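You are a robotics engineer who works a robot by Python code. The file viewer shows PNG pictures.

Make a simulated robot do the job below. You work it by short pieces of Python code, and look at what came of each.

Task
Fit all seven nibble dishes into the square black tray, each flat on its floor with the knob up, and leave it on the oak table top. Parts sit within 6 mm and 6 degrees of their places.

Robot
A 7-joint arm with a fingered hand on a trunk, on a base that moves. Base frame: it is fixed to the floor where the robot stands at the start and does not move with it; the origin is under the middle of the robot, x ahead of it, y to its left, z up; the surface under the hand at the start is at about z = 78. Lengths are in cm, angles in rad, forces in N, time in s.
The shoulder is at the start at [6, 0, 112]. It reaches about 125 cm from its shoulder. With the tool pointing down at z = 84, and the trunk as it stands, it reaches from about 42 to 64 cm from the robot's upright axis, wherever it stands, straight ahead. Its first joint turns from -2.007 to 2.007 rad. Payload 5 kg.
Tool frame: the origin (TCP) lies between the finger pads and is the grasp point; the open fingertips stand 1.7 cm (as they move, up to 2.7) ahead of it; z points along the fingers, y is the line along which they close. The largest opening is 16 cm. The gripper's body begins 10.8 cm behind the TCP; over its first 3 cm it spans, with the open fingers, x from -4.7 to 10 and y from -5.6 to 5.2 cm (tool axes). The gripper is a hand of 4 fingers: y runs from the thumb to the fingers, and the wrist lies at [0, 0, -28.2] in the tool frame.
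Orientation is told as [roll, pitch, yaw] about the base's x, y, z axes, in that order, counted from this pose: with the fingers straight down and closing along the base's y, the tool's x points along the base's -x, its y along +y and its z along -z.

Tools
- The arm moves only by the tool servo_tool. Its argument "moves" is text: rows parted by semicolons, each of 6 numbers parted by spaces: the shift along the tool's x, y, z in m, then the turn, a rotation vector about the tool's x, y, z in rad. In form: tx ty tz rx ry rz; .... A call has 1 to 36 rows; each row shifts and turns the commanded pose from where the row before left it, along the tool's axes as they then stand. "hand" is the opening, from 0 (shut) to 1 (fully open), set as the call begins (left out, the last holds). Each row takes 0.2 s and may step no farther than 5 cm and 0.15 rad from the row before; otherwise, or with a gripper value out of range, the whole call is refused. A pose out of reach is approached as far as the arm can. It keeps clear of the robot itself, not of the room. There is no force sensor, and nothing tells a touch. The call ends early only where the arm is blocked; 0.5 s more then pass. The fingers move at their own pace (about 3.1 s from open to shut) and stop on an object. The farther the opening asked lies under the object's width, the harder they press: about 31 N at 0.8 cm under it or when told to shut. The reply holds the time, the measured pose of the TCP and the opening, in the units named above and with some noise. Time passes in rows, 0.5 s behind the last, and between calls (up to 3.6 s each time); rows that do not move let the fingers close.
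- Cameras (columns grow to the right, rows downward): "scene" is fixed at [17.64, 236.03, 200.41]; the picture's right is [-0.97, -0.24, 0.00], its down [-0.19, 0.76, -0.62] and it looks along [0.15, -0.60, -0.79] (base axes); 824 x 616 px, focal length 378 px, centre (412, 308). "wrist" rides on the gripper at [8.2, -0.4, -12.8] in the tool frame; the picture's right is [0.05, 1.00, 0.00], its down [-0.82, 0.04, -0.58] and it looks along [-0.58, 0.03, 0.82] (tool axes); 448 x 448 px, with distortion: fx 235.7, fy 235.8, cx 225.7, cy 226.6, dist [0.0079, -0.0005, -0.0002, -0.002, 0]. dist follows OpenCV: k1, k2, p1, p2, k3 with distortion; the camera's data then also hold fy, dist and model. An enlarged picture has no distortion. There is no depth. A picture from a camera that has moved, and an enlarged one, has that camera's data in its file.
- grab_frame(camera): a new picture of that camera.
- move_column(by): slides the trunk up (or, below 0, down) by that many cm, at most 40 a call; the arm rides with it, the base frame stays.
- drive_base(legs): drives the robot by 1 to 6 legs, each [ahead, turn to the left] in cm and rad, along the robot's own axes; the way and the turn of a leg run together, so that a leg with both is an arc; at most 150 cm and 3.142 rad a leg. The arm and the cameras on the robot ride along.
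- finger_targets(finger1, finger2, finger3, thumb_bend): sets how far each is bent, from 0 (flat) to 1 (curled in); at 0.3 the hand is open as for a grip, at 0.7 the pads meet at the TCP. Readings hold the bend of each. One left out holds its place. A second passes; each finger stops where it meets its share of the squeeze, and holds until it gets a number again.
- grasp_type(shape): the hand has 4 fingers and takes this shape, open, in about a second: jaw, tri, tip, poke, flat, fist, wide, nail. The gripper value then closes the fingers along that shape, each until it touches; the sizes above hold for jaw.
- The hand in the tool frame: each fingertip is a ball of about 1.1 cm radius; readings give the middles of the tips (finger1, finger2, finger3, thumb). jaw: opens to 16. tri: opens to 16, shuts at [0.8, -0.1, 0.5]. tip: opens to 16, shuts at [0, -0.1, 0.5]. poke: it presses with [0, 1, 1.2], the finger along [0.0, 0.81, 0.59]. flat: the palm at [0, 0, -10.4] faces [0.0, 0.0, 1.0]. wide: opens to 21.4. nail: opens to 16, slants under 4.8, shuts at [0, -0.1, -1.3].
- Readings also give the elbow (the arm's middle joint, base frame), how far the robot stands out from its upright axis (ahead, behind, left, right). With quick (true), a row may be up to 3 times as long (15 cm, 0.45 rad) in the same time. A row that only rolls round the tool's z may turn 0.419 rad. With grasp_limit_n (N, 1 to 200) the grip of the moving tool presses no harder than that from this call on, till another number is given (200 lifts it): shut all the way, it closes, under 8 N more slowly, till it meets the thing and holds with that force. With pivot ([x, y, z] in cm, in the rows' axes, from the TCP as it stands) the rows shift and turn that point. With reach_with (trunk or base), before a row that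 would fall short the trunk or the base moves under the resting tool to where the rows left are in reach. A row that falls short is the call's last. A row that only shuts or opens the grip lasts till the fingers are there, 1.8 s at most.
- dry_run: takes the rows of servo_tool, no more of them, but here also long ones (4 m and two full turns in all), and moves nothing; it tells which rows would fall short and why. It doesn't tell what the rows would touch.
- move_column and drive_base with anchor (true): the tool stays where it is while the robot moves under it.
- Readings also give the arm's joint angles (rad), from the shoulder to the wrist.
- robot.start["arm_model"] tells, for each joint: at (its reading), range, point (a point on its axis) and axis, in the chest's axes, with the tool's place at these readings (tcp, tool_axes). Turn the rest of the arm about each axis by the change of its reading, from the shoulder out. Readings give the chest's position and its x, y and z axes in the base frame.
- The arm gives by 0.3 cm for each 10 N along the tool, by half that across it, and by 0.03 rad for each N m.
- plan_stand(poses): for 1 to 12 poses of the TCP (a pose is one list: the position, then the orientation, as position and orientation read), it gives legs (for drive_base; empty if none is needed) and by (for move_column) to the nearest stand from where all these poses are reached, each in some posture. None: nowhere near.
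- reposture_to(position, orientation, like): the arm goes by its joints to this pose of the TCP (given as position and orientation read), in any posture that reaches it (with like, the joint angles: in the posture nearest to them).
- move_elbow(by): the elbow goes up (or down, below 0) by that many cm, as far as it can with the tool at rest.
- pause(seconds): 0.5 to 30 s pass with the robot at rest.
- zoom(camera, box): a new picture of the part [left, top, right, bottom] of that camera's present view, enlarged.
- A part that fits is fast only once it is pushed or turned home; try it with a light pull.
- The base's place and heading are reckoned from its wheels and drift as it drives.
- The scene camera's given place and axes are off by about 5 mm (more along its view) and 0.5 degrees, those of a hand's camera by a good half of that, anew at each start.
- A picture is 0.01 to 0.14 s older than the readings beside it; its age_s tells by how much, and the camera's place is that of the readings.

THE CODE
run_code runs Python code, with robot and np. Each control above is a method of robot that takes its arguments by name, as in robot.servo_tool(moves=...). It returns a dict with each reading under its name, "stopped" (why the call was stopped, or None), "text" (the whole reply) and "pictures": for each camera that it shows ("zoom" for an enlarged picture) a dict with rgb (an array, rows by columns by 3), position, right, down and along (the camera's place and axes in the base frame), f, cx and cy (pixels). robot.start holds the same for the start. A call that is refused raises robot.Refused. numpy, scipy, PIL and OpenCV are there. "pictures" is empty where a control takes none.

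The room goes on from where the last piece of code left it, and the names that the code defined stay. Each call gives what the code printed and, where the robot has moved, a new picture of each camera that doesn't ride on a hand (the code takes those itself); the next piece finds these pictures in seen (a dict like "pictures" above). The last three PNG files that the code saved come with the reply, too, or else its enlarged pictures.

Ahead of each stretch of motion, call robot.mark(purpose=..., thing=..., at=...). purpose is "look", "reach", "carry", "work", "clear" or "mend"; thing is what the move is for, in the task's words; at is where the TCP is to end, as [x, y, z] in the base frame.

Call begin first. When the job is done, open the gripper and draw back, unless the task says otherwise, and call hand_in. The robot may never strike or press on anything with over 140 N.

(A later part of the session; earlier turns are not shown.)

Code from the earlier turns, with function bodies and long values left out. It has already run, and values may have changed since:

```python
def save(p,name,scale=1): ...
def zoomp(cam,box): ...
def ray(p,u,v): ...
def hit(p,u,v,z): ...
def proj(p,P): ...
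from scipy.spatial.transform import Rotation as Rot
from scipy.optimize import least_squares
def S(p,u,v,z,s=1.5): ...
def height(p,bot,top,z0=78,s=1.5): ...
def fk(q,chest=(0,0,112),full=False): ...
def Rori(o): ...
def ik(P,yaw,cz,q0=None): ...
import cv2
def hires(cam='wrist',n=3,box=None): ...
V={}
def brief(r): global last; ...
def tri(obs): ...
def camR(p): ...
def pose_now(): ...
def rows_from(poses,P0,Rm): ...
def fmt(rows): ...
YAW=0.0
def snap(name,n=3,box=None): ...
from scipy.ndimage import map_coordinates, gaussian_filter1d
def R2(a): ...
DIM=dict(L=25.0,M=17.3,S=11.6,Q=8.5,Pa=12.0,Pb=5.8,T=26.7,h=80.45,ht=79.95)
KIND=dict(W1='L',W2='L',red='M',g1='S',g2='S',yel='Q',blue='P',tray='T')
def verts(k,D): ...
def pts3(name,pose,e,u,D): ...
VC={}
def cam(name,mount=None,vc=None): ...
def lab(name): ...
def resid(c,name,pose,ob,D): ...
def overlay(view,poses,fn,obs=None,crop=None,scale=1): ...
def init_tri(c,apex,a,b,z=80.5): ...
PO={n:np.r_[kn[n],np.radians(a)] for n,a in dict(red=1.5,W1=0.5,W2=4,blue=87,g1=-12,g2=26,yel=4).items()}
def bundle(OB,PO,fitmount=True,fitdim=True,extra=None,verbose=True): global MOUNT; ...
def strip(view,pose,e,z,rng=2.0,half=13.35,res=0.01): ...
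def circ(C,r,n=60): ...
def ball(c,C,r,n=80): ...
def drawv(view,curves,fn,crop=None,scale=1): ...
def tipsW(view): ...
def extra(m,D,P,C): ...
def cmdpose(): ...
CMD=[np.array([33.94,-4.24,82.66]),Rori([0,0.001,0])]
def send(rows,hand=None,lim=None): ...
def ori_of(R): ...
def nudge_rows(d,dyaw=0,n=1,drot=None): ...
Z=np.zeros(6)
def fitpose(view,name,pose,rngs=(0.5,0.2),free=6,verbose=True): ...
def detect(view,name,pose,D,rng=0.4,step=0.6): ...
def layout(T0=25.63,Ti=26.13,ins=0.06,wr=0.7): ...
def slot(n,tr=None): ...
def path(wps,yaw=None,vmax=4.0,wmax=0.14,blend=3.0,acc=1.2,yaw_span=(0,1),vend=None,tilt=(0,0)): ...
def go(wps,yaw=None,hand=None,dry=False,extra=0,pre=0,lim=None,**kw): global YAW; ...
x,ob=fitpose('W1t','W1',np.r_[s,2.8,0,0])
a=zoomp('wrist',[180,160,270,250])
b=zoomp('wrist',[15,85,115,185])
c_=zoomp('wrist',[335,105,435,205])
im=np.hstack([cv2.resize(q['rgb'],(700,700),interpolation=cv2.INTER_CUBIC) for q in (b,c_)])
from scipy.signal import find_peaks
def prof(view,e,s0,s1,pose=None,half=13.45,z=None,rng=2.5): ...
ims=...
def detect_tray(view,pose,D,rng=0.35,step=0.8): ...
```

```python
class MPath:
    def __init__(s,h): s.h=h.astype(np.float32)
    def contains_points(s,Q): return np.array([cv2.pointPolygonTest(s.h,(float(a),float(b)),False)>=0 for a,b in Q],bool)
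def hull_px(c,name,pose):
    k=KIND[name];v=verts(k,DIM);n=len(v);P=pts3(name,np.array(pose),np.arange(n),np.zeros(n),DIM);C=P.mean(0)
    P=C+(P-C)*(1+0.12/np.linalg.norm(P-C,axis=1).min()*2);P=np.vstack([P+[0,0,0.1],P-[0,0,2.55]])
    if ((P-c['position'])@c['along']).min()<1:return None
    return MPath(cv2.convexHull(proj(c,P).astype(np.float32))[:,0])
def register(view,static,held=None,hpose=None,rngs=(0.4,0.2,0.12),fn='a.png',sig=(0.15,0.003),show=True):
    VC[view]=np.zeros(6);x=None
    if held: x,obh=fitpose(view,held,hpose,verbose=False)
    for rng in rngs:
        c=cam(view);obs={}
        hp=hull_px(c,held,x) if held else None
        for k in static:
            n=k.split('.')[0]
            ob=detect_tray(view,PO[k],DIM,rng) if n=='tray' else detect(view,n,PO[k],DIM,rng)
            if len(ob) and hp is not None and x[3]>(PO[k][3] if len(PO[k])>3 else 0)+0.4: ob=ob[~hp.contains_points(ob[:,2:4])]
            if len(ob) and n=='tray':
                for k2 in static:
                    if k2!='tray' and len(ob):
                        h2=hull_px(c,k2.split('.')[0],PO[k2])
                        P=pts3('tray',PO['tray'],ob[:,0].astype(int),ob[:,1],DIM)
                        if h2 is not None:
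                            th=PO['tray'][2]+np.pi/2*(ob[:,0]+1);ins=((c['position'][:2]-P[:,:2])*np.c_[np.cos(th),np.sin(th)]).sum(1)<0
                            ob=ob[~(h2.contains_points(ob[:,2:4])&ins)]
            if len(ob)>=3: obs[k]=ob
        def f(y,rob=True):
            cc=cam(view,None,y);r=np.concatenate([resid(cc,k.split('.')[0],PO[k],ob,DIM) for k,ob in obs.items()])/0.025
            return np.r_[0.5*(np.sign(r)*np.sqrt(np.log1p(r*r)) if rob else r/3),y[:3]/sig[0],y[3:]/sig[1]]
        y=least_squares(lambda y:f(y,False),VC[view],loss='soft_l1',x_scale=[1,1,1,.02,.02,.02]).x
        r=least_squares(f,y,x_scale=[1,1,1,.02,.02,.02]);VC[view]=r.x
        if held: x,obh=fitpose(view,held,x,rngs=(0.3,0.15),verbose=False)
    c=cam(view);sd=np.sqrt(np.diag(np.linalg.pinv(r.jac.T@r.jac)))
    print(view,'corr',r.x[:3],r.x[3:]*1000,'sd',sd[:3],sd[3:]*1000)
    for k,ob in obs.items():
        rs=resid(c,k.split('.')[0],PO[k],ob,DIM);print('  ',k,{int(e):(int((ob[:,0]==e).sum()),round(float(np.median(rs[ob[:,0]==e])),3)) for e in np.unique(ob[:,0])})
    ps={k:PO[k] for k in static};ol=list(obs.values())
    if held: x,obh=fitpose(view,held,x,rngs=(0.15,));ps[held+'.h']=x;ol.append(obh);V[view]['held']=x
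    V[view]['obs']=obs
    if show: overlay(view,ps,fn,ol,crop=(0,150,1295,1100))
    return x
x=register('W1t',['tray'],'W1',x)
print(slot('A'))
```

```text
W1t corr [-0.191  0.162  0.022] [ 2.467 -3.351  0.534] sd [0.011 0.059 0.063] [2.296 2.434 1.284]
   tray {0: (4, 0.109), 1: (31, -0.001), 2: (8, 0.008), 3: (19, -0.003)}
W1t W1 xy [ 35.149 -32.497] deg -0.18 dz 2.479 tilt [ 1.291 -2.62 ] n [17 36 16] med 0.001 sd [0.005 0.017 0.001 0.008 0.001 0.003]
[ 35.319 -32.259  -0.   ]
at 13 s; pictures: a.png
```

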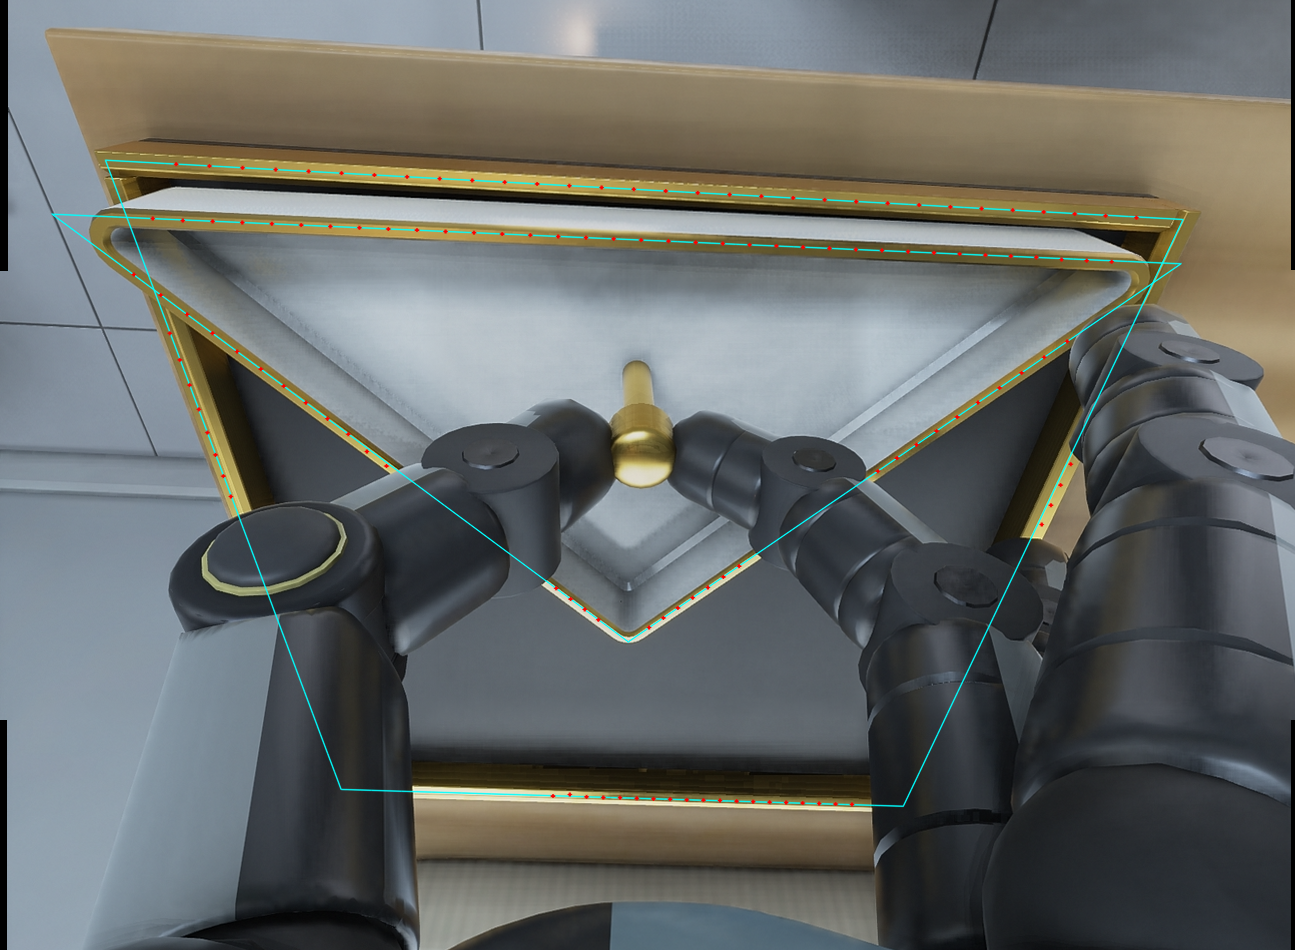

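```python
def dishR(x):
    n=np.array([-x[4],-x[5],1.]);n/=np.linalg.norm(n);ax=np.cross([0,0,1],n)
    return Rot.from_rotvec(ax).as_matrix()@Rot.from_rotvec([0,0,x[2]]).as_matrix()
def correction(view,x,tgt,dz,gain_tilt=1.0):
    Cn=np.r_[x[:2],DIM['h']+x[3]];tcp=V[view]['tcp']+VC[view][:3]
    xt=np.r_[tgt[:3],dz,x[4]*(1-gain_tilt),x[5]*(1-gain_tilt)]
    Rc=dishR(xt)@dishR(x).T
    new=np.r_[tgt[:2],DIM['h']+dz]+Rc@(tcp-Cn)
    return new-tcp,Rot.from_matrix(Rc).as_rotvec()
def lower_rows(d,rv,fr_xy,fr_z):
    P,R=CMD
    return rows_from([(P+np.array([d[0]*a,d[1]*a,d[2]*b]),Rot.from_rotvec(rv*a).as_matrix()@R) for a,b in zip(fr_xy,fr_z)],P,R)
LAY=layout(T0=25.68,Ti=26.16)
x[1]-=0.05
d,rv=correction('W1t',x,slot('A'),0.45);print(d,np.degrees(rv),slot('A'))
r=send(lower_rows(d,rv,[.4,.85,1,1,1,1,1,1],[0,.05,.2,.45,.7,.9,1,1]))
p=snap('W1d');x=register('W1d',['tray'],'W1',np.r_[slot('A'),0.5,0,0])
```

```text
gaps {'A-B': np.float64(0.23), 'A-Q': np.float64(0.26), 'A-s2': np.float64(0.25), 'B-s1': np.float64(0.24), 'B-P': np.float64(0.28), 's1-Q': np.float64(0.24), 'Q-s2': np.float64(0.24), 'Q-M': np.float64(0.27), 's1-P': np.float64(0.23), 'P-M': np.float64(0.26), 'A|': np.float64(0.16), 'B|': np.float64(0.16), 'P|': np.float64(0.17), 'M|': np.float64(0.19), 's2|': np.float64(0.17)} [0.16 0.16 0.17 0.19 0.19 0.17]
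[[-0.053 -0.138]
 [-0.138 -0.068]
 [ 0.11   0.11 ]
 [-0.055  0.021]
 [ 0.053 -0.038]
 [ 0.126 -0.136]
 [-0.111  0.127]]
[ 0.218  0.167 -2.013] [2.615 1.294 0.171] [ 35.308 -32.26   -0.   ]
{'stopped': None, 'time_s': 14.7, 'position': [35.64, -31.99, 83.71], 'orientation': [0.042, 0.023, -0.001], 'width': 1.14, 'fingertips': [[3.05, 9.7, 0.46], [-0.01, 1.28, 0.57], [-2.97, 9.85, 0.45], [0.04, -1.98, 0.24]], 'joint angles': [0.806, 0.552, 0.134, 2.183, -0.12, 0.457, -2.152], 'robot x, y, heading': [-10.14, 0.01, 0.001], 'chest position': [-9.98, -0.13, 112.14]}
cmd [ 35.583 -32.157  83.577] [0.046 0.022 0.004] err [0.057 0.167 0.133]
W1d corr [-0.081  0.119  0.035] [ 1.625 -2.624  1.059] sd [0.011 0.061 0.06 ] [2.387 2.386 1.269]
   tray {0: (3, 0.111), 1: (31, -0.001), 2: (12, 0.005), 3: (25, -0.003)}
W1d W1 xy [ 35.239 -32.164] deg -0.04 dz 0.750 tilt [0.141 0.05 ] n [17 36 16] med 0.001 sd [0.004 0.016 0.001 0.009 0.001 0.003]
at 15 s; pictures: scene, a.png
```

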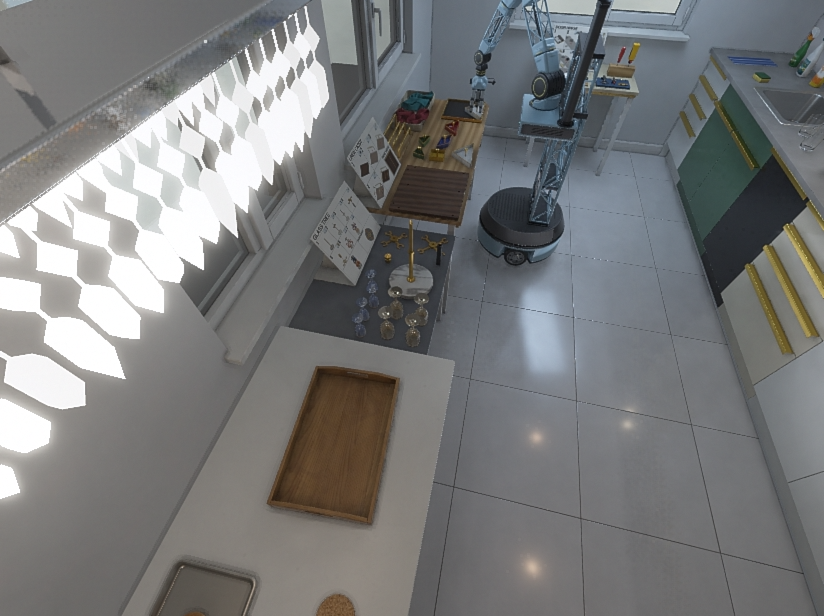

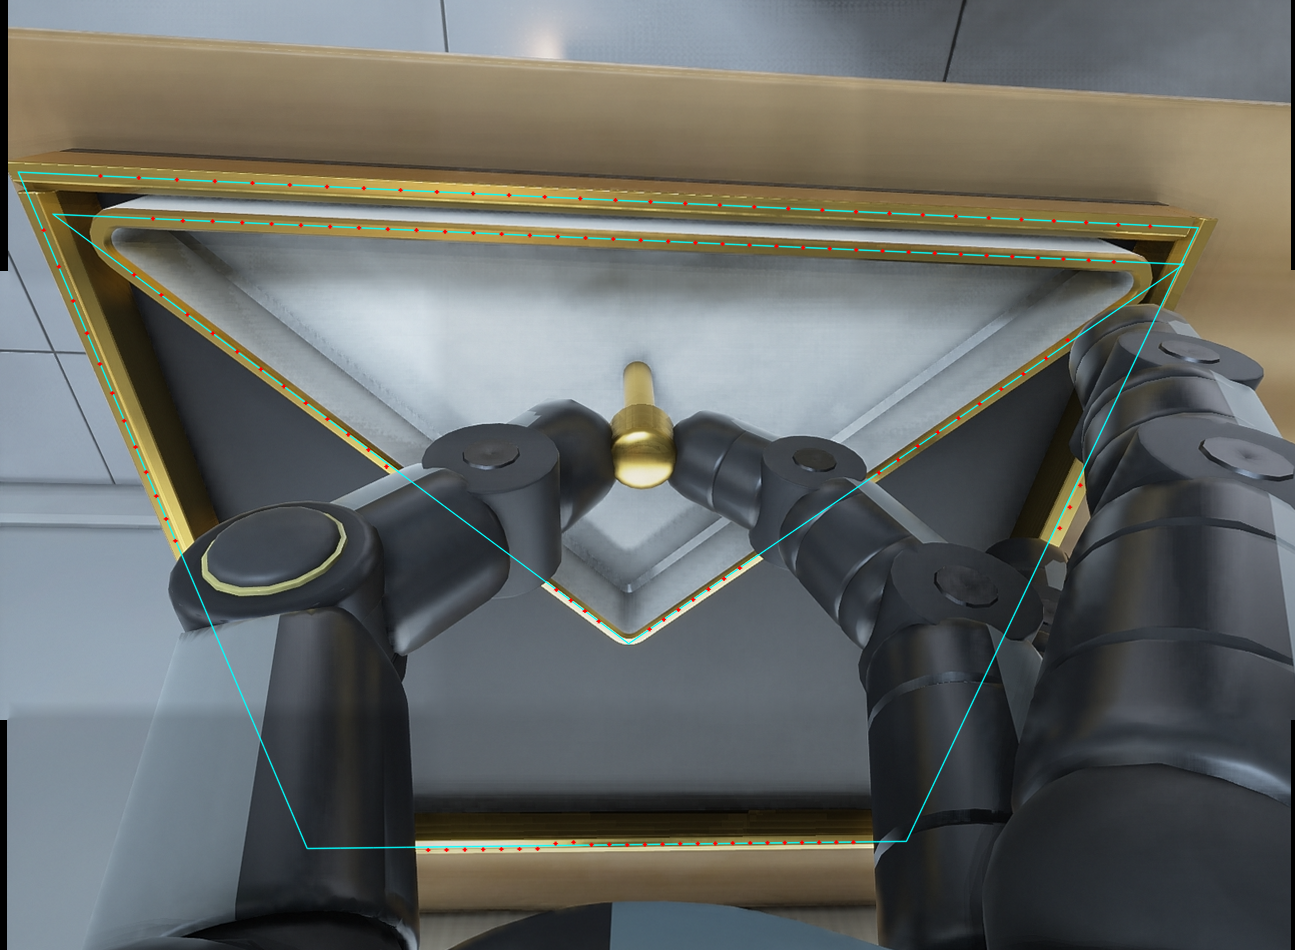

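```python
def detect_tray(view,pose,D,rng=0.35,step=0.6):
    c=cam(view);Lb=lab(view);v=verts('T',D);out=[];ln=D['T']
    for e in range(4):
        for s in np.arange(1.2,ln-1.0,step):
            u=np.array([s-0.35,s,s+0.35])/ln;P=pts3('tray',pose,np.full(3,e),u,D)
            if (P[1]-c['position'])@c['along']<3: continue
            q=proj(c,P);t=q[2]-q[0];tl=np.linalg.norm(t);t/=tl;nn=np.array([t[1],-t[0]])
            if min(q[1])<15 or q[1][0]>Lb.shape[1]-15 or q[1][1]>Lb.shape[0]-15: continue
            T=(P[2]-P[0]);T/=np.linalg.norm(T);N=np.array([T[1],-T[0],0]);zz=np.array([0,0,1.])
            if (proj(c,P[1]+0.1*N)[0]-q[1])@nn<0: nn=-nn
            dv=c['position']-P[1];sl=dv@N/dv[2]
            E=[(0.21,0,1.5),(-0.21,0,0.8 if sl>-1 else 0.4)]
            if sl<0.35:E.append((-0.37,-0.26,1.0))
            if -1<sl<-0.2:E.append((-0.37,-1.53,0.4))
            if sl>0.1:E+=[(0.21,-1.56,0.6),(0.21,-2.05,0.4)]
            de=[(proj(c,P[1]+a*N+b*zz)[0]-q[1])@nn for a,b,w in E]
            pw=abs(de[0]-de[1])/0.42;ph=abs((proj(c,P[1]+0.1*zz)[0]-q[1])@nn)*10;sc_=np.hypot(pw,ph);Rr=rng*sc_
            d=np.arange(min(de)-Rr-3,max(de)+Rr+12,0.25);al=np.linspace(-tl/2,tl/2,13)
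            X=q[1][None,None]+d[:,None,None]*nn+al[None,:,None]*t
            pr=np.stack([map_coordinates(Lb[...,j],[X[...,1],X[...,0]],order=1,mode='nearest').mean(1) for j in range(3)],1)
            G=np.linalg.norm(gaussian_filter1d(pr*[0.7,1,1],2,axis=0,order=1),axis=1)*4
            sh=np.arange(-Rr,Rr,0.1)
            sc=sum(w*np.sqrt(np.interp(sh+x,d,G)) for x,(a,b,w) in zip(de,E))
            if sl<0: sc=sc-(1.2 if e!=2 else 0.3)*np.sqrt(np.max([np.interp(sh+de[0]+k,d,G) for k in np.arange(3,9,0.5)],0))
            m=np.stack([np.mean([np.interp(sh+f*pw,d,pr[:,j]) for f in (-0.14,0,0.14)],0) for j in range(3)],1)
            gold=np.clip((m[:,2]-8)/14,0,1)*np.clip((22-np.abs(m[:,1]))/10,0,1)*np.clip((m[:,0]-30)/20,0,1)
            sc=sc*gold;j=sc.argmax()
            if sc[j]>3 and 0<j<len(sh)-1: out.append([e,u[1],*(q[1]+sh[j]*nn),*nn,sc_,sc[j],1])
    return np.array(out).reshape(-1,9)
x=register('W1t',['tray'],'W1',V['W1t']['held'],show=False)
x=register('W1d',['tray'],'W1',np.r_[slot('A'),0.5,0,0])
```

```text
W1t corr [-0.15   0.096 -0.091] [1.478 1.144 0.467] sd [0.009 0.031 0.024] [1.593 1.072 1.117]
   tray {0: (6, 0.0), 1: (42, -0.001), 2: (12, 0.001), 3: (36, -0.002)}
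W1t W1 xy [ 35.178 -32.568] deg -0.17 dz 2.366 tilt [ 1.052 -2.648] n [17 36 16] med 0.001 sd [0.005 0.016 0.001 0.009 0.001 0.003]
W1d corr [-0.05   0.046 -0.09 ] [0.391 0.65  0.882] sd [0.009 0.029 0.02 ] [1.612 0.95  1.091]
   tray {0: (6, -0.002), 1: (42, 0.0), 2: (16, -0.0), 3: (34, -0.001)}
W1d W1 xy [ 35.261 -32.24 ] deg -0.05 dz 0.626 tilt [-0.046 -0.021] n [17 36 16] med 0.002 sd [0.004 0.016 0.001 0.009 0.001 0.003]
at 15 s; pictures: a.png
```

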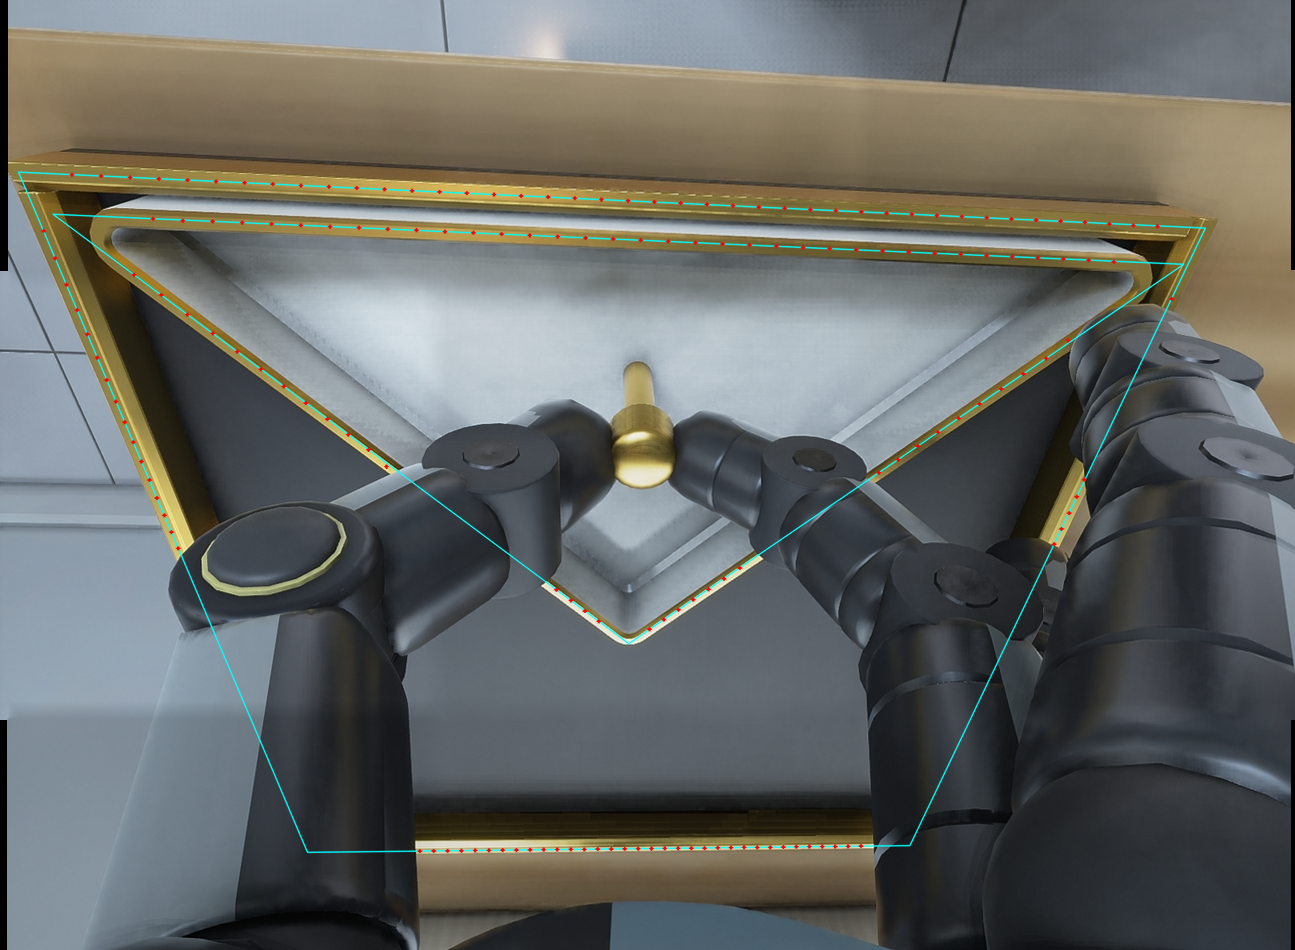

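```python
robot.mark(purpose='clear',thing='large white nibble dish',at=[35.6,-32.1,88])
r=send(nudge_rows([0,0,-0.15])+[Z]*3,hand=0.3)
p=snap('W1r');PO['W1.p']=np.r_[slot('A'),0.55,0,0]
x=register('W1r',['tray'],'W1',PO['W1.p'],fn='b.png');PO['W1.p']=np.r_[x[:4],0,0]
```

```text
{'stopped': None, 'time_s': 16.0, 'position': [35.63, -32.05, 83.44], 'orientation': [0.042, 0.023, -0.001], 'width': 4.22, 'fingertips': [[2.98, 11.3, -0.45], [0.0, 3.02, 0.58], [-2.98, 11.3, -0.47], [0.02, -3.42, 0.4]], 'joint angles': [0.805, 0.557, 0.134, 2.183, -0.12, 0.452, -2.15], 'robot x, y, heading': [-10.14, 0.01, 0.001], 'chest position': [-9.97, -0.14, 112.12]}
cmd [ 35.583 -32.157  83.427] [0.046 0.022 0.004] err [0.047 0.107 0.013]
W1r corr [-0.     0.    -0.019] [ 0.314 -0.273  0.292] sd [0.009 0.025 0.015] [1.486 0.764 1.085]
   tray {0: (15, 0.001), 1: (42, -0.001), 2: (14, -0.001), 3: (37, 0.001)}
W1r W1 xy [ 35.257 -32.248] deg -0.05 dz 0.635 tilt [-0.058  0.022] n [18 36 17] med 0.001 sd [0.004 0.014 0.001 0.008 0.001 0.003]
at 16 s; pictures: scene, b.png
```

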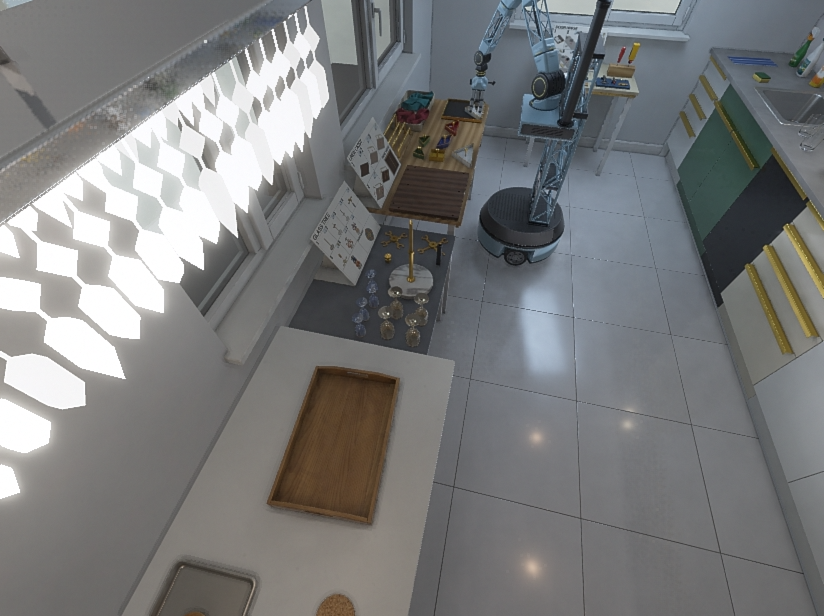

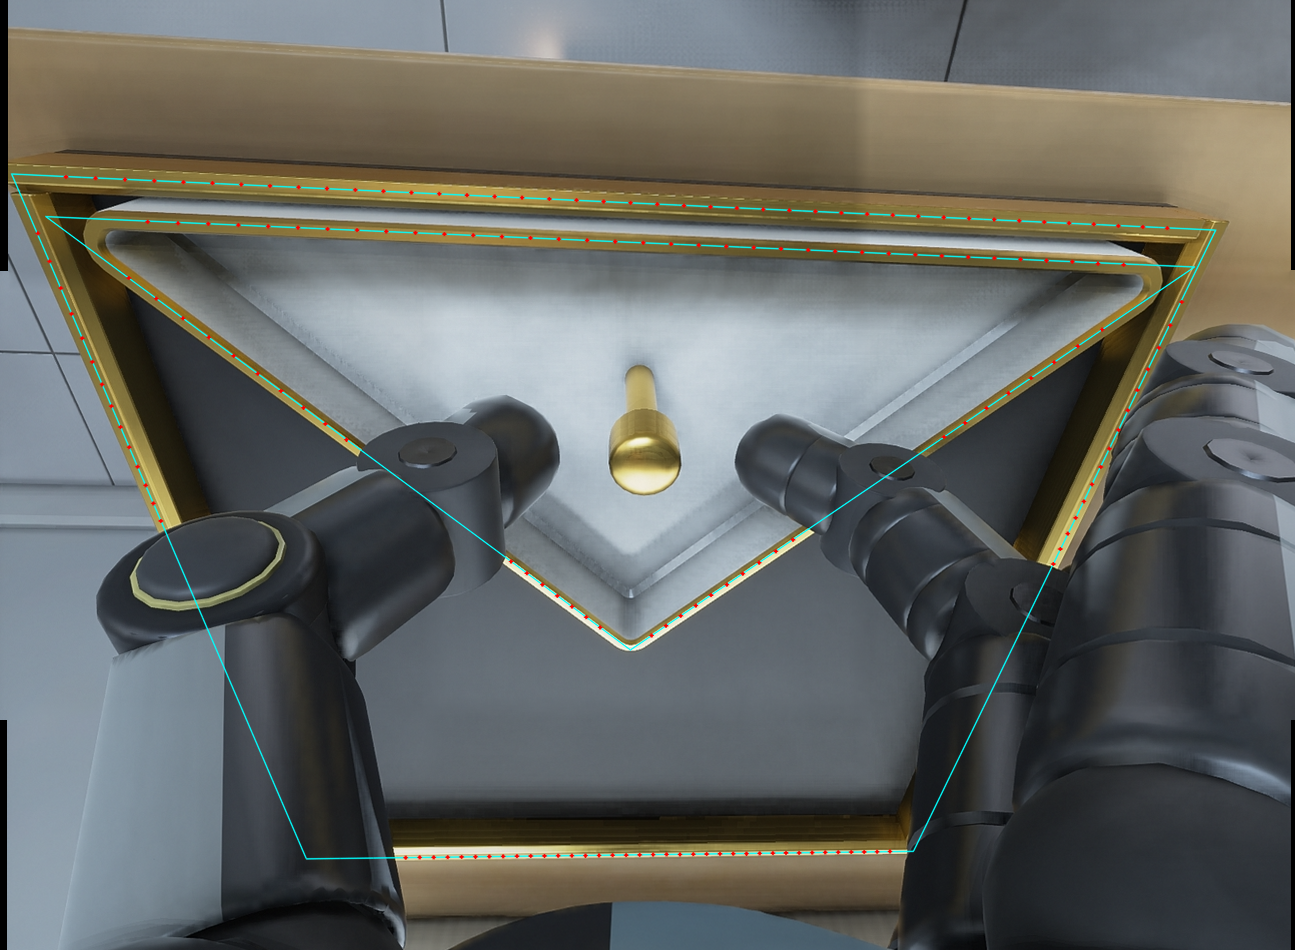

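```python
ZG=82.8
def reach(name,yaw,thing,ztravel=89.0,hand=0.28,lift=None,**kw):
    P=CMD[0].copy();K=np.r_[PO[name][:2],ZG]+Rori([0,0,yaw])@np.array([0,0.1,0])
    robot.mark(purpose='reach',thing=thing,at=[round(float(v),1) for v in K])
    return go([np.r_[P[:2],ztravel],np.r_[K[:2],ztravel],K],yaw=yaw,hand=hand,vmax=4.5,acc=1.0,vend=0.5,blend=[(3,6),(6,3.5)],yaw_span=(3.5,-4.0),extra=1,**kw)
r=reach('W2',PO['W2'][2],'large white nibble dish',hand=0.3)
def pregrasp(name,view,others=()):
    p=snap(view);VC[view]=np.zeros(6)
    x,ob=fitpose(view,name,np.r_[PO[name][:3],0,0,0],free=4)
    Rt=Rori(p['ori']);k=Rt.T@(np.r_[x[:2],82.42+x[3]]-p['tcp']);print('knob head in tool frame',k)
    V[view]['held']=x
    c=cam(view);T=tipsW(view)
    overlay(view,{name:x},'a.png',[ob],crop=(0,200,1295,1000))
    return k,x
k,x=pregrasp('W2','W2g')
```

```text
{'stopped': None, 'time_s': 20.7, 'position': [34.88, 24.41, 82.93], 'orientation': [0.001, -0.002, 0.061], 'width': 4.89, 'fingertips': [[2.97, 12.51, -1.51], [-0.05, 3.47, 0.58], [-2.98, 12.5, -1.51], [-0.06, -3.66, 0.34]], 'joint angles': [-0.452, 0.504, 0.127, 2.332, -0.199, 0.314, -0.88], 'robot x, y, heading': [-10.14, 0.01, 0.001], 'chest position': [-9.99, -0.1, 112.1]}
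cmd [34.91  24.584 82.8  ] [0.    0.    0.064] err [-0.03  -0.174  0.13 ]
W2g W2 xy [35.014 24.518] deg 3.54 dz 0.112 tilt [0. 0.] n [19 36 18] med 0.001 sd [0.004 0.005 0.    0.007]
knob head in tool frame [-0.139  0.099  0.399]
at 21 s; pictures: scene, a.png
```

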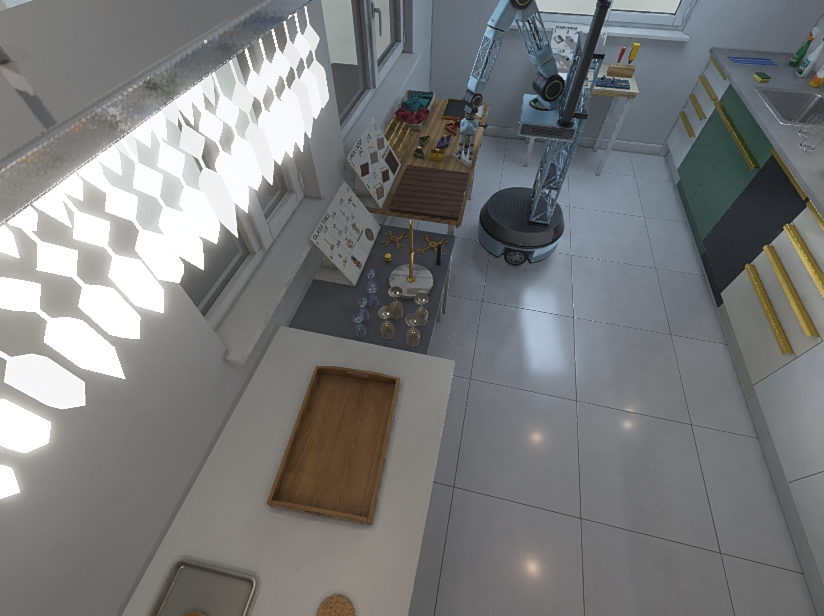

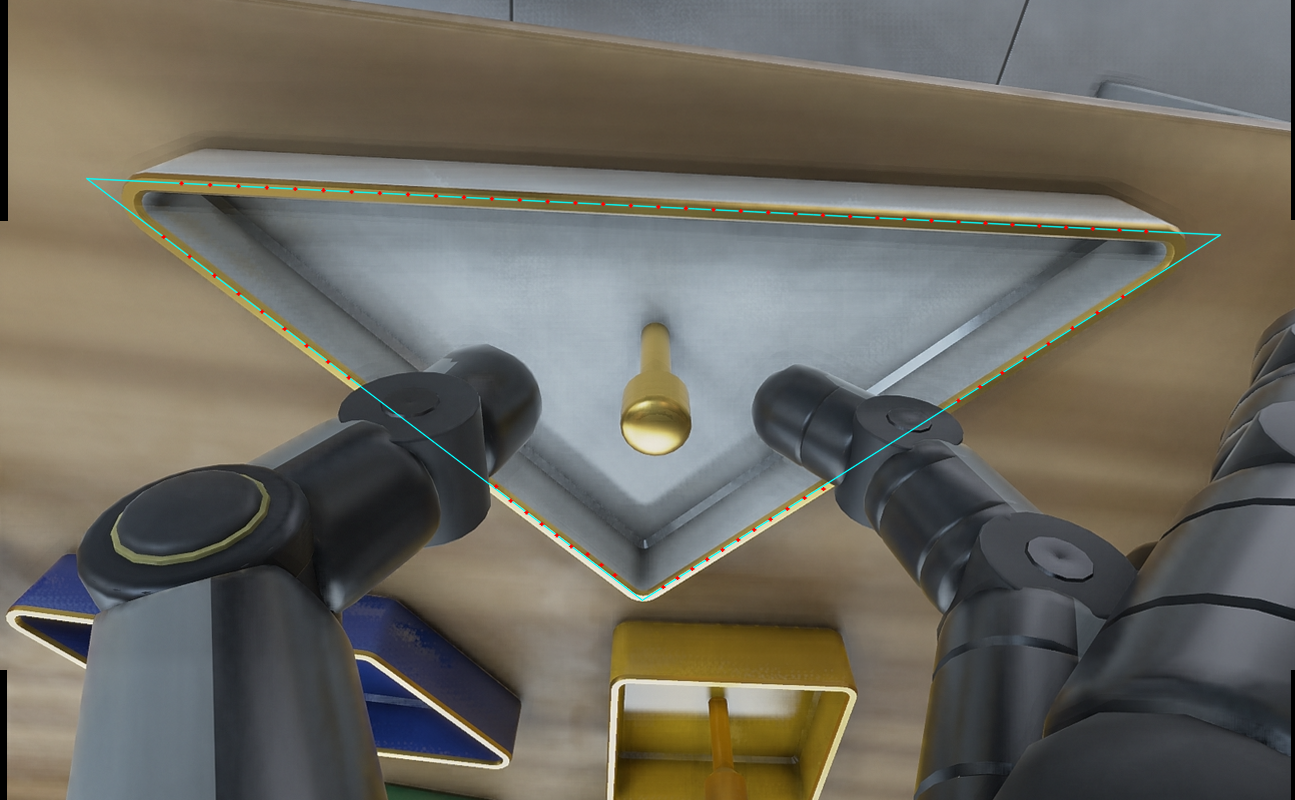

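```python
def close(k,lim=15,n=7,want=(0,-0.12,0.42)):
    d=CMD[1]@(k-np.array(want));print('shift',d)
    return send(nudge_rows(d)+[Z]*n,hand=0,lim=lim)
def inhand(view,name,x0):
    p=snap(view);VC[view]=np.zeros(6)
    x,ob=fitpose(view,name,np.r_[x0[:4],0,0]);V[view]['held']=x
    Rt=Rori(p['ori']);k=Rt.T@(np.r_[x[:2],DIM['h']+x[3]]+dishR(x)@[0,0,1.9]-p['tcp']);print('knob head in tool frame',k)
    return x,ob
r=close(k)
x,ob=inhand('W2c','W2',x)
xy_,oby=fitpose('W2g','yel',np.r_[51.1,28.85,np.radians(3.6),0.1,0,0],free=3)
overlay('W2c',{'W2':x,'yel':xy_},'a.png',[ob],crop=(0,200,1295,1100))
```

```text
shift [0.125 0.227 0.021]
{'stopped': None, 'time_s': 22.7, 'position': [34.96, 24.72, 82.91], 'orientation': [0.001, -0.002, 0.061], 'width': 1.36, 'fingertips': [[2.97, 12.51, -1.51], [0.01, 1.69, 0.66], [-2.98, 12.5, -1.51], [0.06, -1.89, 0.35]], 'joint angles': [-0.454, 0.506, 0.127, 2.327, -0.199, 0.318, -0.878], 'robot x, y, heading': [-10.14, 0.01, 0.001], 'chest position': [-9.97, -0.11, 112.1]}
cmd [35.035 24.811 82.821] [0.    0.    0.064] err [-0.075 -0.091  0.089]
W2c W2 xy [35.019 24.476] deg 3.62 dz 0.011 tilt [-0.006 -0.013] n [19 36 16] med 0.002 sd [0.005 0.02  0.001 0.008 0.001 0.003]
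knob head in tool frame [-0.043 -0.248  0.483]
W2g yel xy [51.417 29.135] deg 0.91 dz 0.100 tilt [0. 0.] n [12 12  7 12] med 0.041 sd [0.012 0.009 0.003]
at 23 s; pictures: scene, a.png
```

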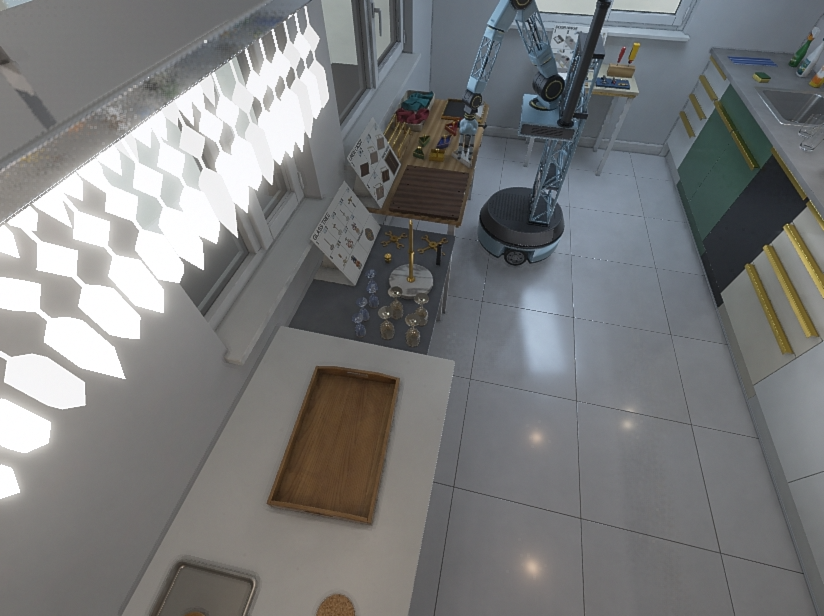

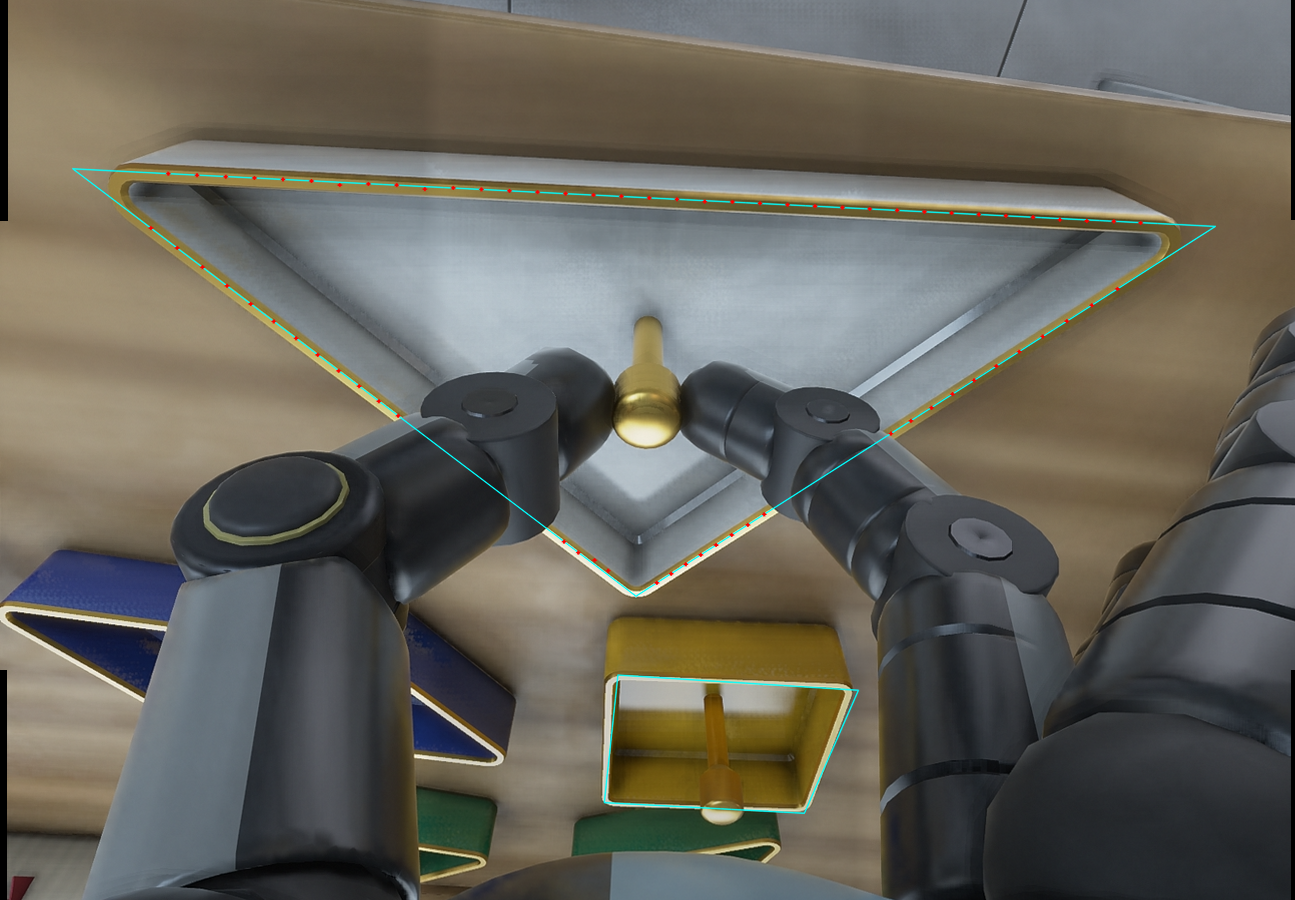

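```python
DZ=0.62
def carry(view,x,slotn,dyaw,thing,lift=6.8,hover=4.1,dry=False,**kw):
    s=slot(slotn);P=CMD[0].copy();p=V[view]
    d=(s[2]-x[2]);d+=2*np.pi*np.round((dyaw-d)/(2*np.pi)) if KIND_SYM==1 else 0
    if KIND_SYM>1: per=2*np.pi/KIND_SYM;d+=per*np.round((dyaw-d)/per)
    off=R2(d)@(p['tcp'][:2]-x[:2]);tgt=np.r_[s[:2]+off,P[2]+hover]
    print('turn',np.degrees(d),'to',tgt)
    if not dry: robot.mark(purpose='carry',thing=thing,at=[round(float(tgt[0]),1),round(float(tgt[1]),1),83.4])
    go([P+[0,0,lift],np.r_[tgt[:2],P[2]+lift],tgt],yaw=YAW+d,vmax=3.5,acc=0.7,vend=0.4,blend=[(3,3),(4,2.4)],yaw_span=(6.0,-3.0),extra=1,dry=dry,wmax=0.13,**kw)
    return np.r_[s[:2],x[2]+d]
KIND_SYM=1
s=carry('W2c',x,'B',-np.pi/2,'large white nibble dish')
p=snap('W2t')
x=register('W2t',['tray','W1.p'],'W2',np.r_[s,4.0,0,0]);print(s)
```

```text
turn -93.63565192889043 to [ 44.188 -23.573  86.921]
{'stopped': None, 'time_s': 27.7, 'position': [44.27, -23.48, 86.87], 'orientation': [-0.003, 0.0, -1.563], 'width': 1.19, 'fingertips': [[2.92, 9.92, 0.28], [0.09, 1.43, 0.61], [-3.01, 9.92, 0.24], [0.06, -1.89, 0.35]], 'joint angles': [0.255, 0.517, -0.234, 2.143, 0.234, 0.51, -0.67], 'robot x, y, heading': [-10.14, 0.01, 0.001], 'chest position': [-9.96, -0.13, 112.16]}
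cmd [ 44.188 -23.573  86.921] [ 0.     0.    -1.571] err [ 0.082  0.093 -0.051]
W2t corr [-0.047 -0.158 -0.04 ] [ 2.071 -1.613  0.392] sd [0.04  0.011 0.058] [2.271 1.514 1.156]
   tray {0: (42, -0.004), 2: (38, -0.0), 3: (13, 0.01)}
   W1.p {2: (17, 0.021)}
W2t W2 xy [ 43.868 -23.494] deg -89.71 dz 4.165 tilt [-1.726 -0.235] n [17 36 16] med 0.002 sd [0.017 0.005 0.001 0.01  0.003 0.001]
[ 43.94  -23.617  -1.571]
at 28 s; pictures: scene, a.png
```

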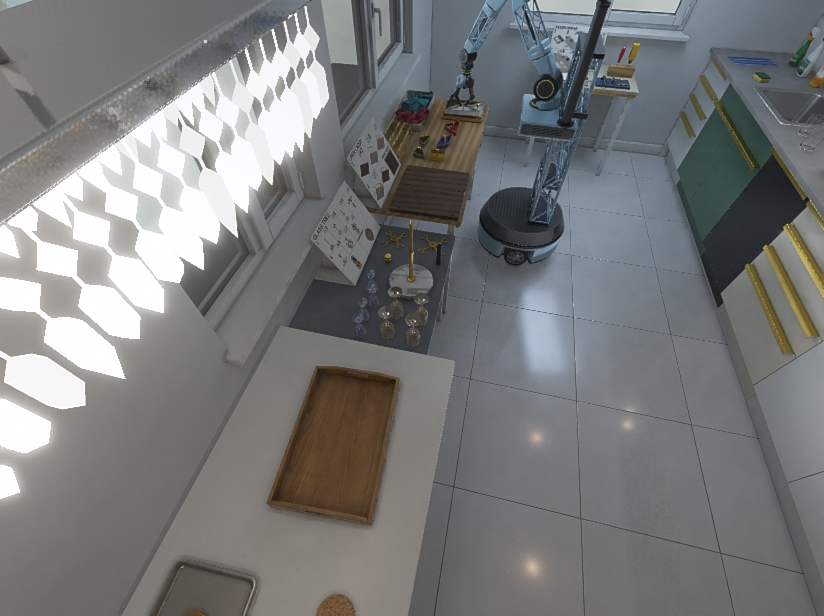

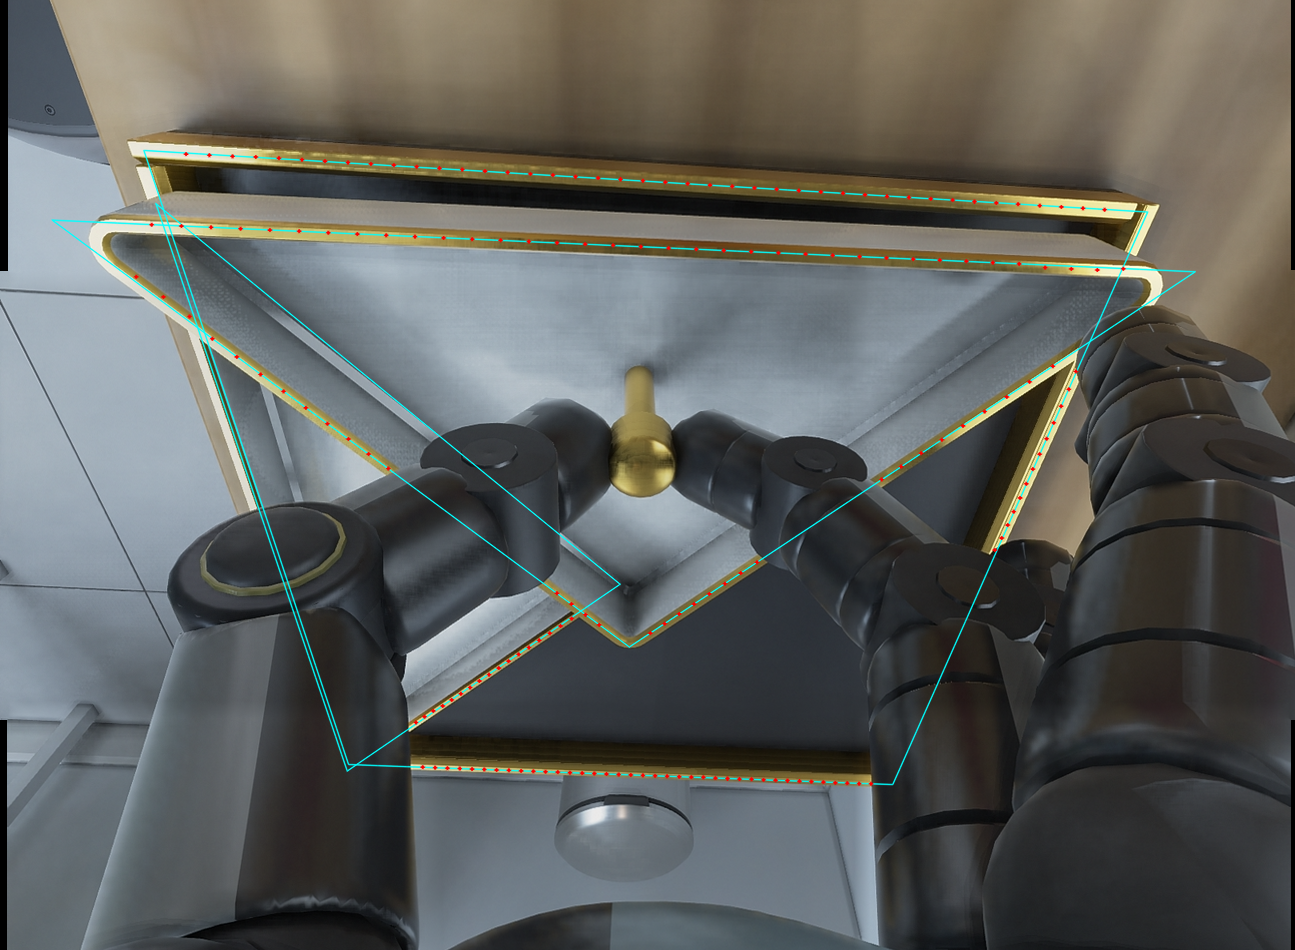

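```python
def lower(view,x,s,dz=None,**kw):
    d,rv=correction(view,x,s,DZ-0.05 if dz is None else dz,**kw);print('d',d,np.degrees(rv))
    return send(lower_rows(d,rv,[.5,.9,1,1,1,1,1,1,1,1],[0.01,.05,.13,.27,.45,.65,.82,.94,1,1]))
r=lower('W2t',x,s)
p=snap('W2d');x=register('W2d',['tray','W1.p'],'W2',np.r_[s,DZ,0,0]);print(s)
```

```text
d [ 0.006 -0.133 -3.586] [ 0.231 -1.726 -0.3  ]
{'stopped': None, 'time_s': 29.8, 'position': [44.23, -23.69, 83.53], 'orientation': [0.029, 0.004, -1.575], 'width': 1.19, 'fingertips': [[2.92, 9.92, 0.28], [0.09, 1.43, 0.61], [-3.01, 9.92, 0.24], [-0.05, -1.99, 0.24]], 'joint angles': [0.318, 0.571, -0.176, 2.159, 0.283, 0.414, -0.723], 'robot x, y, heading': [-10.14, 0.01, 0.001], 'chest position': [-9.97, -0.13, 112.18]}
cmd [ 44.194 -23.706  83.335] [ 0.03   0.004 -1.576] err [0.036 0.016 0.195]
W2d corr [ 0.103 -0.054 -0.088] [-1.935 -1.289 -0.708] sd [0.026 0.011 0.031] [1.279 1.514 1.152]
   tray {0: (32, -0.002), 2: (34, 0.002), 3: (5, 0.006)}
   W1.p {0: (9, -0.021), 2: (16, 0.061)}
W2d W2 xy [ 44.005 -23.696] deg -90.00 dz 0.666 tilt [0.852 0.277] n [14 27 15] med 0.003 sd [0.02  0.006 0.001 0.01  0.004 0.002]
[ 43.94  -23.617  -1.571]
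at 30 s; pictures: scene, a.png
```

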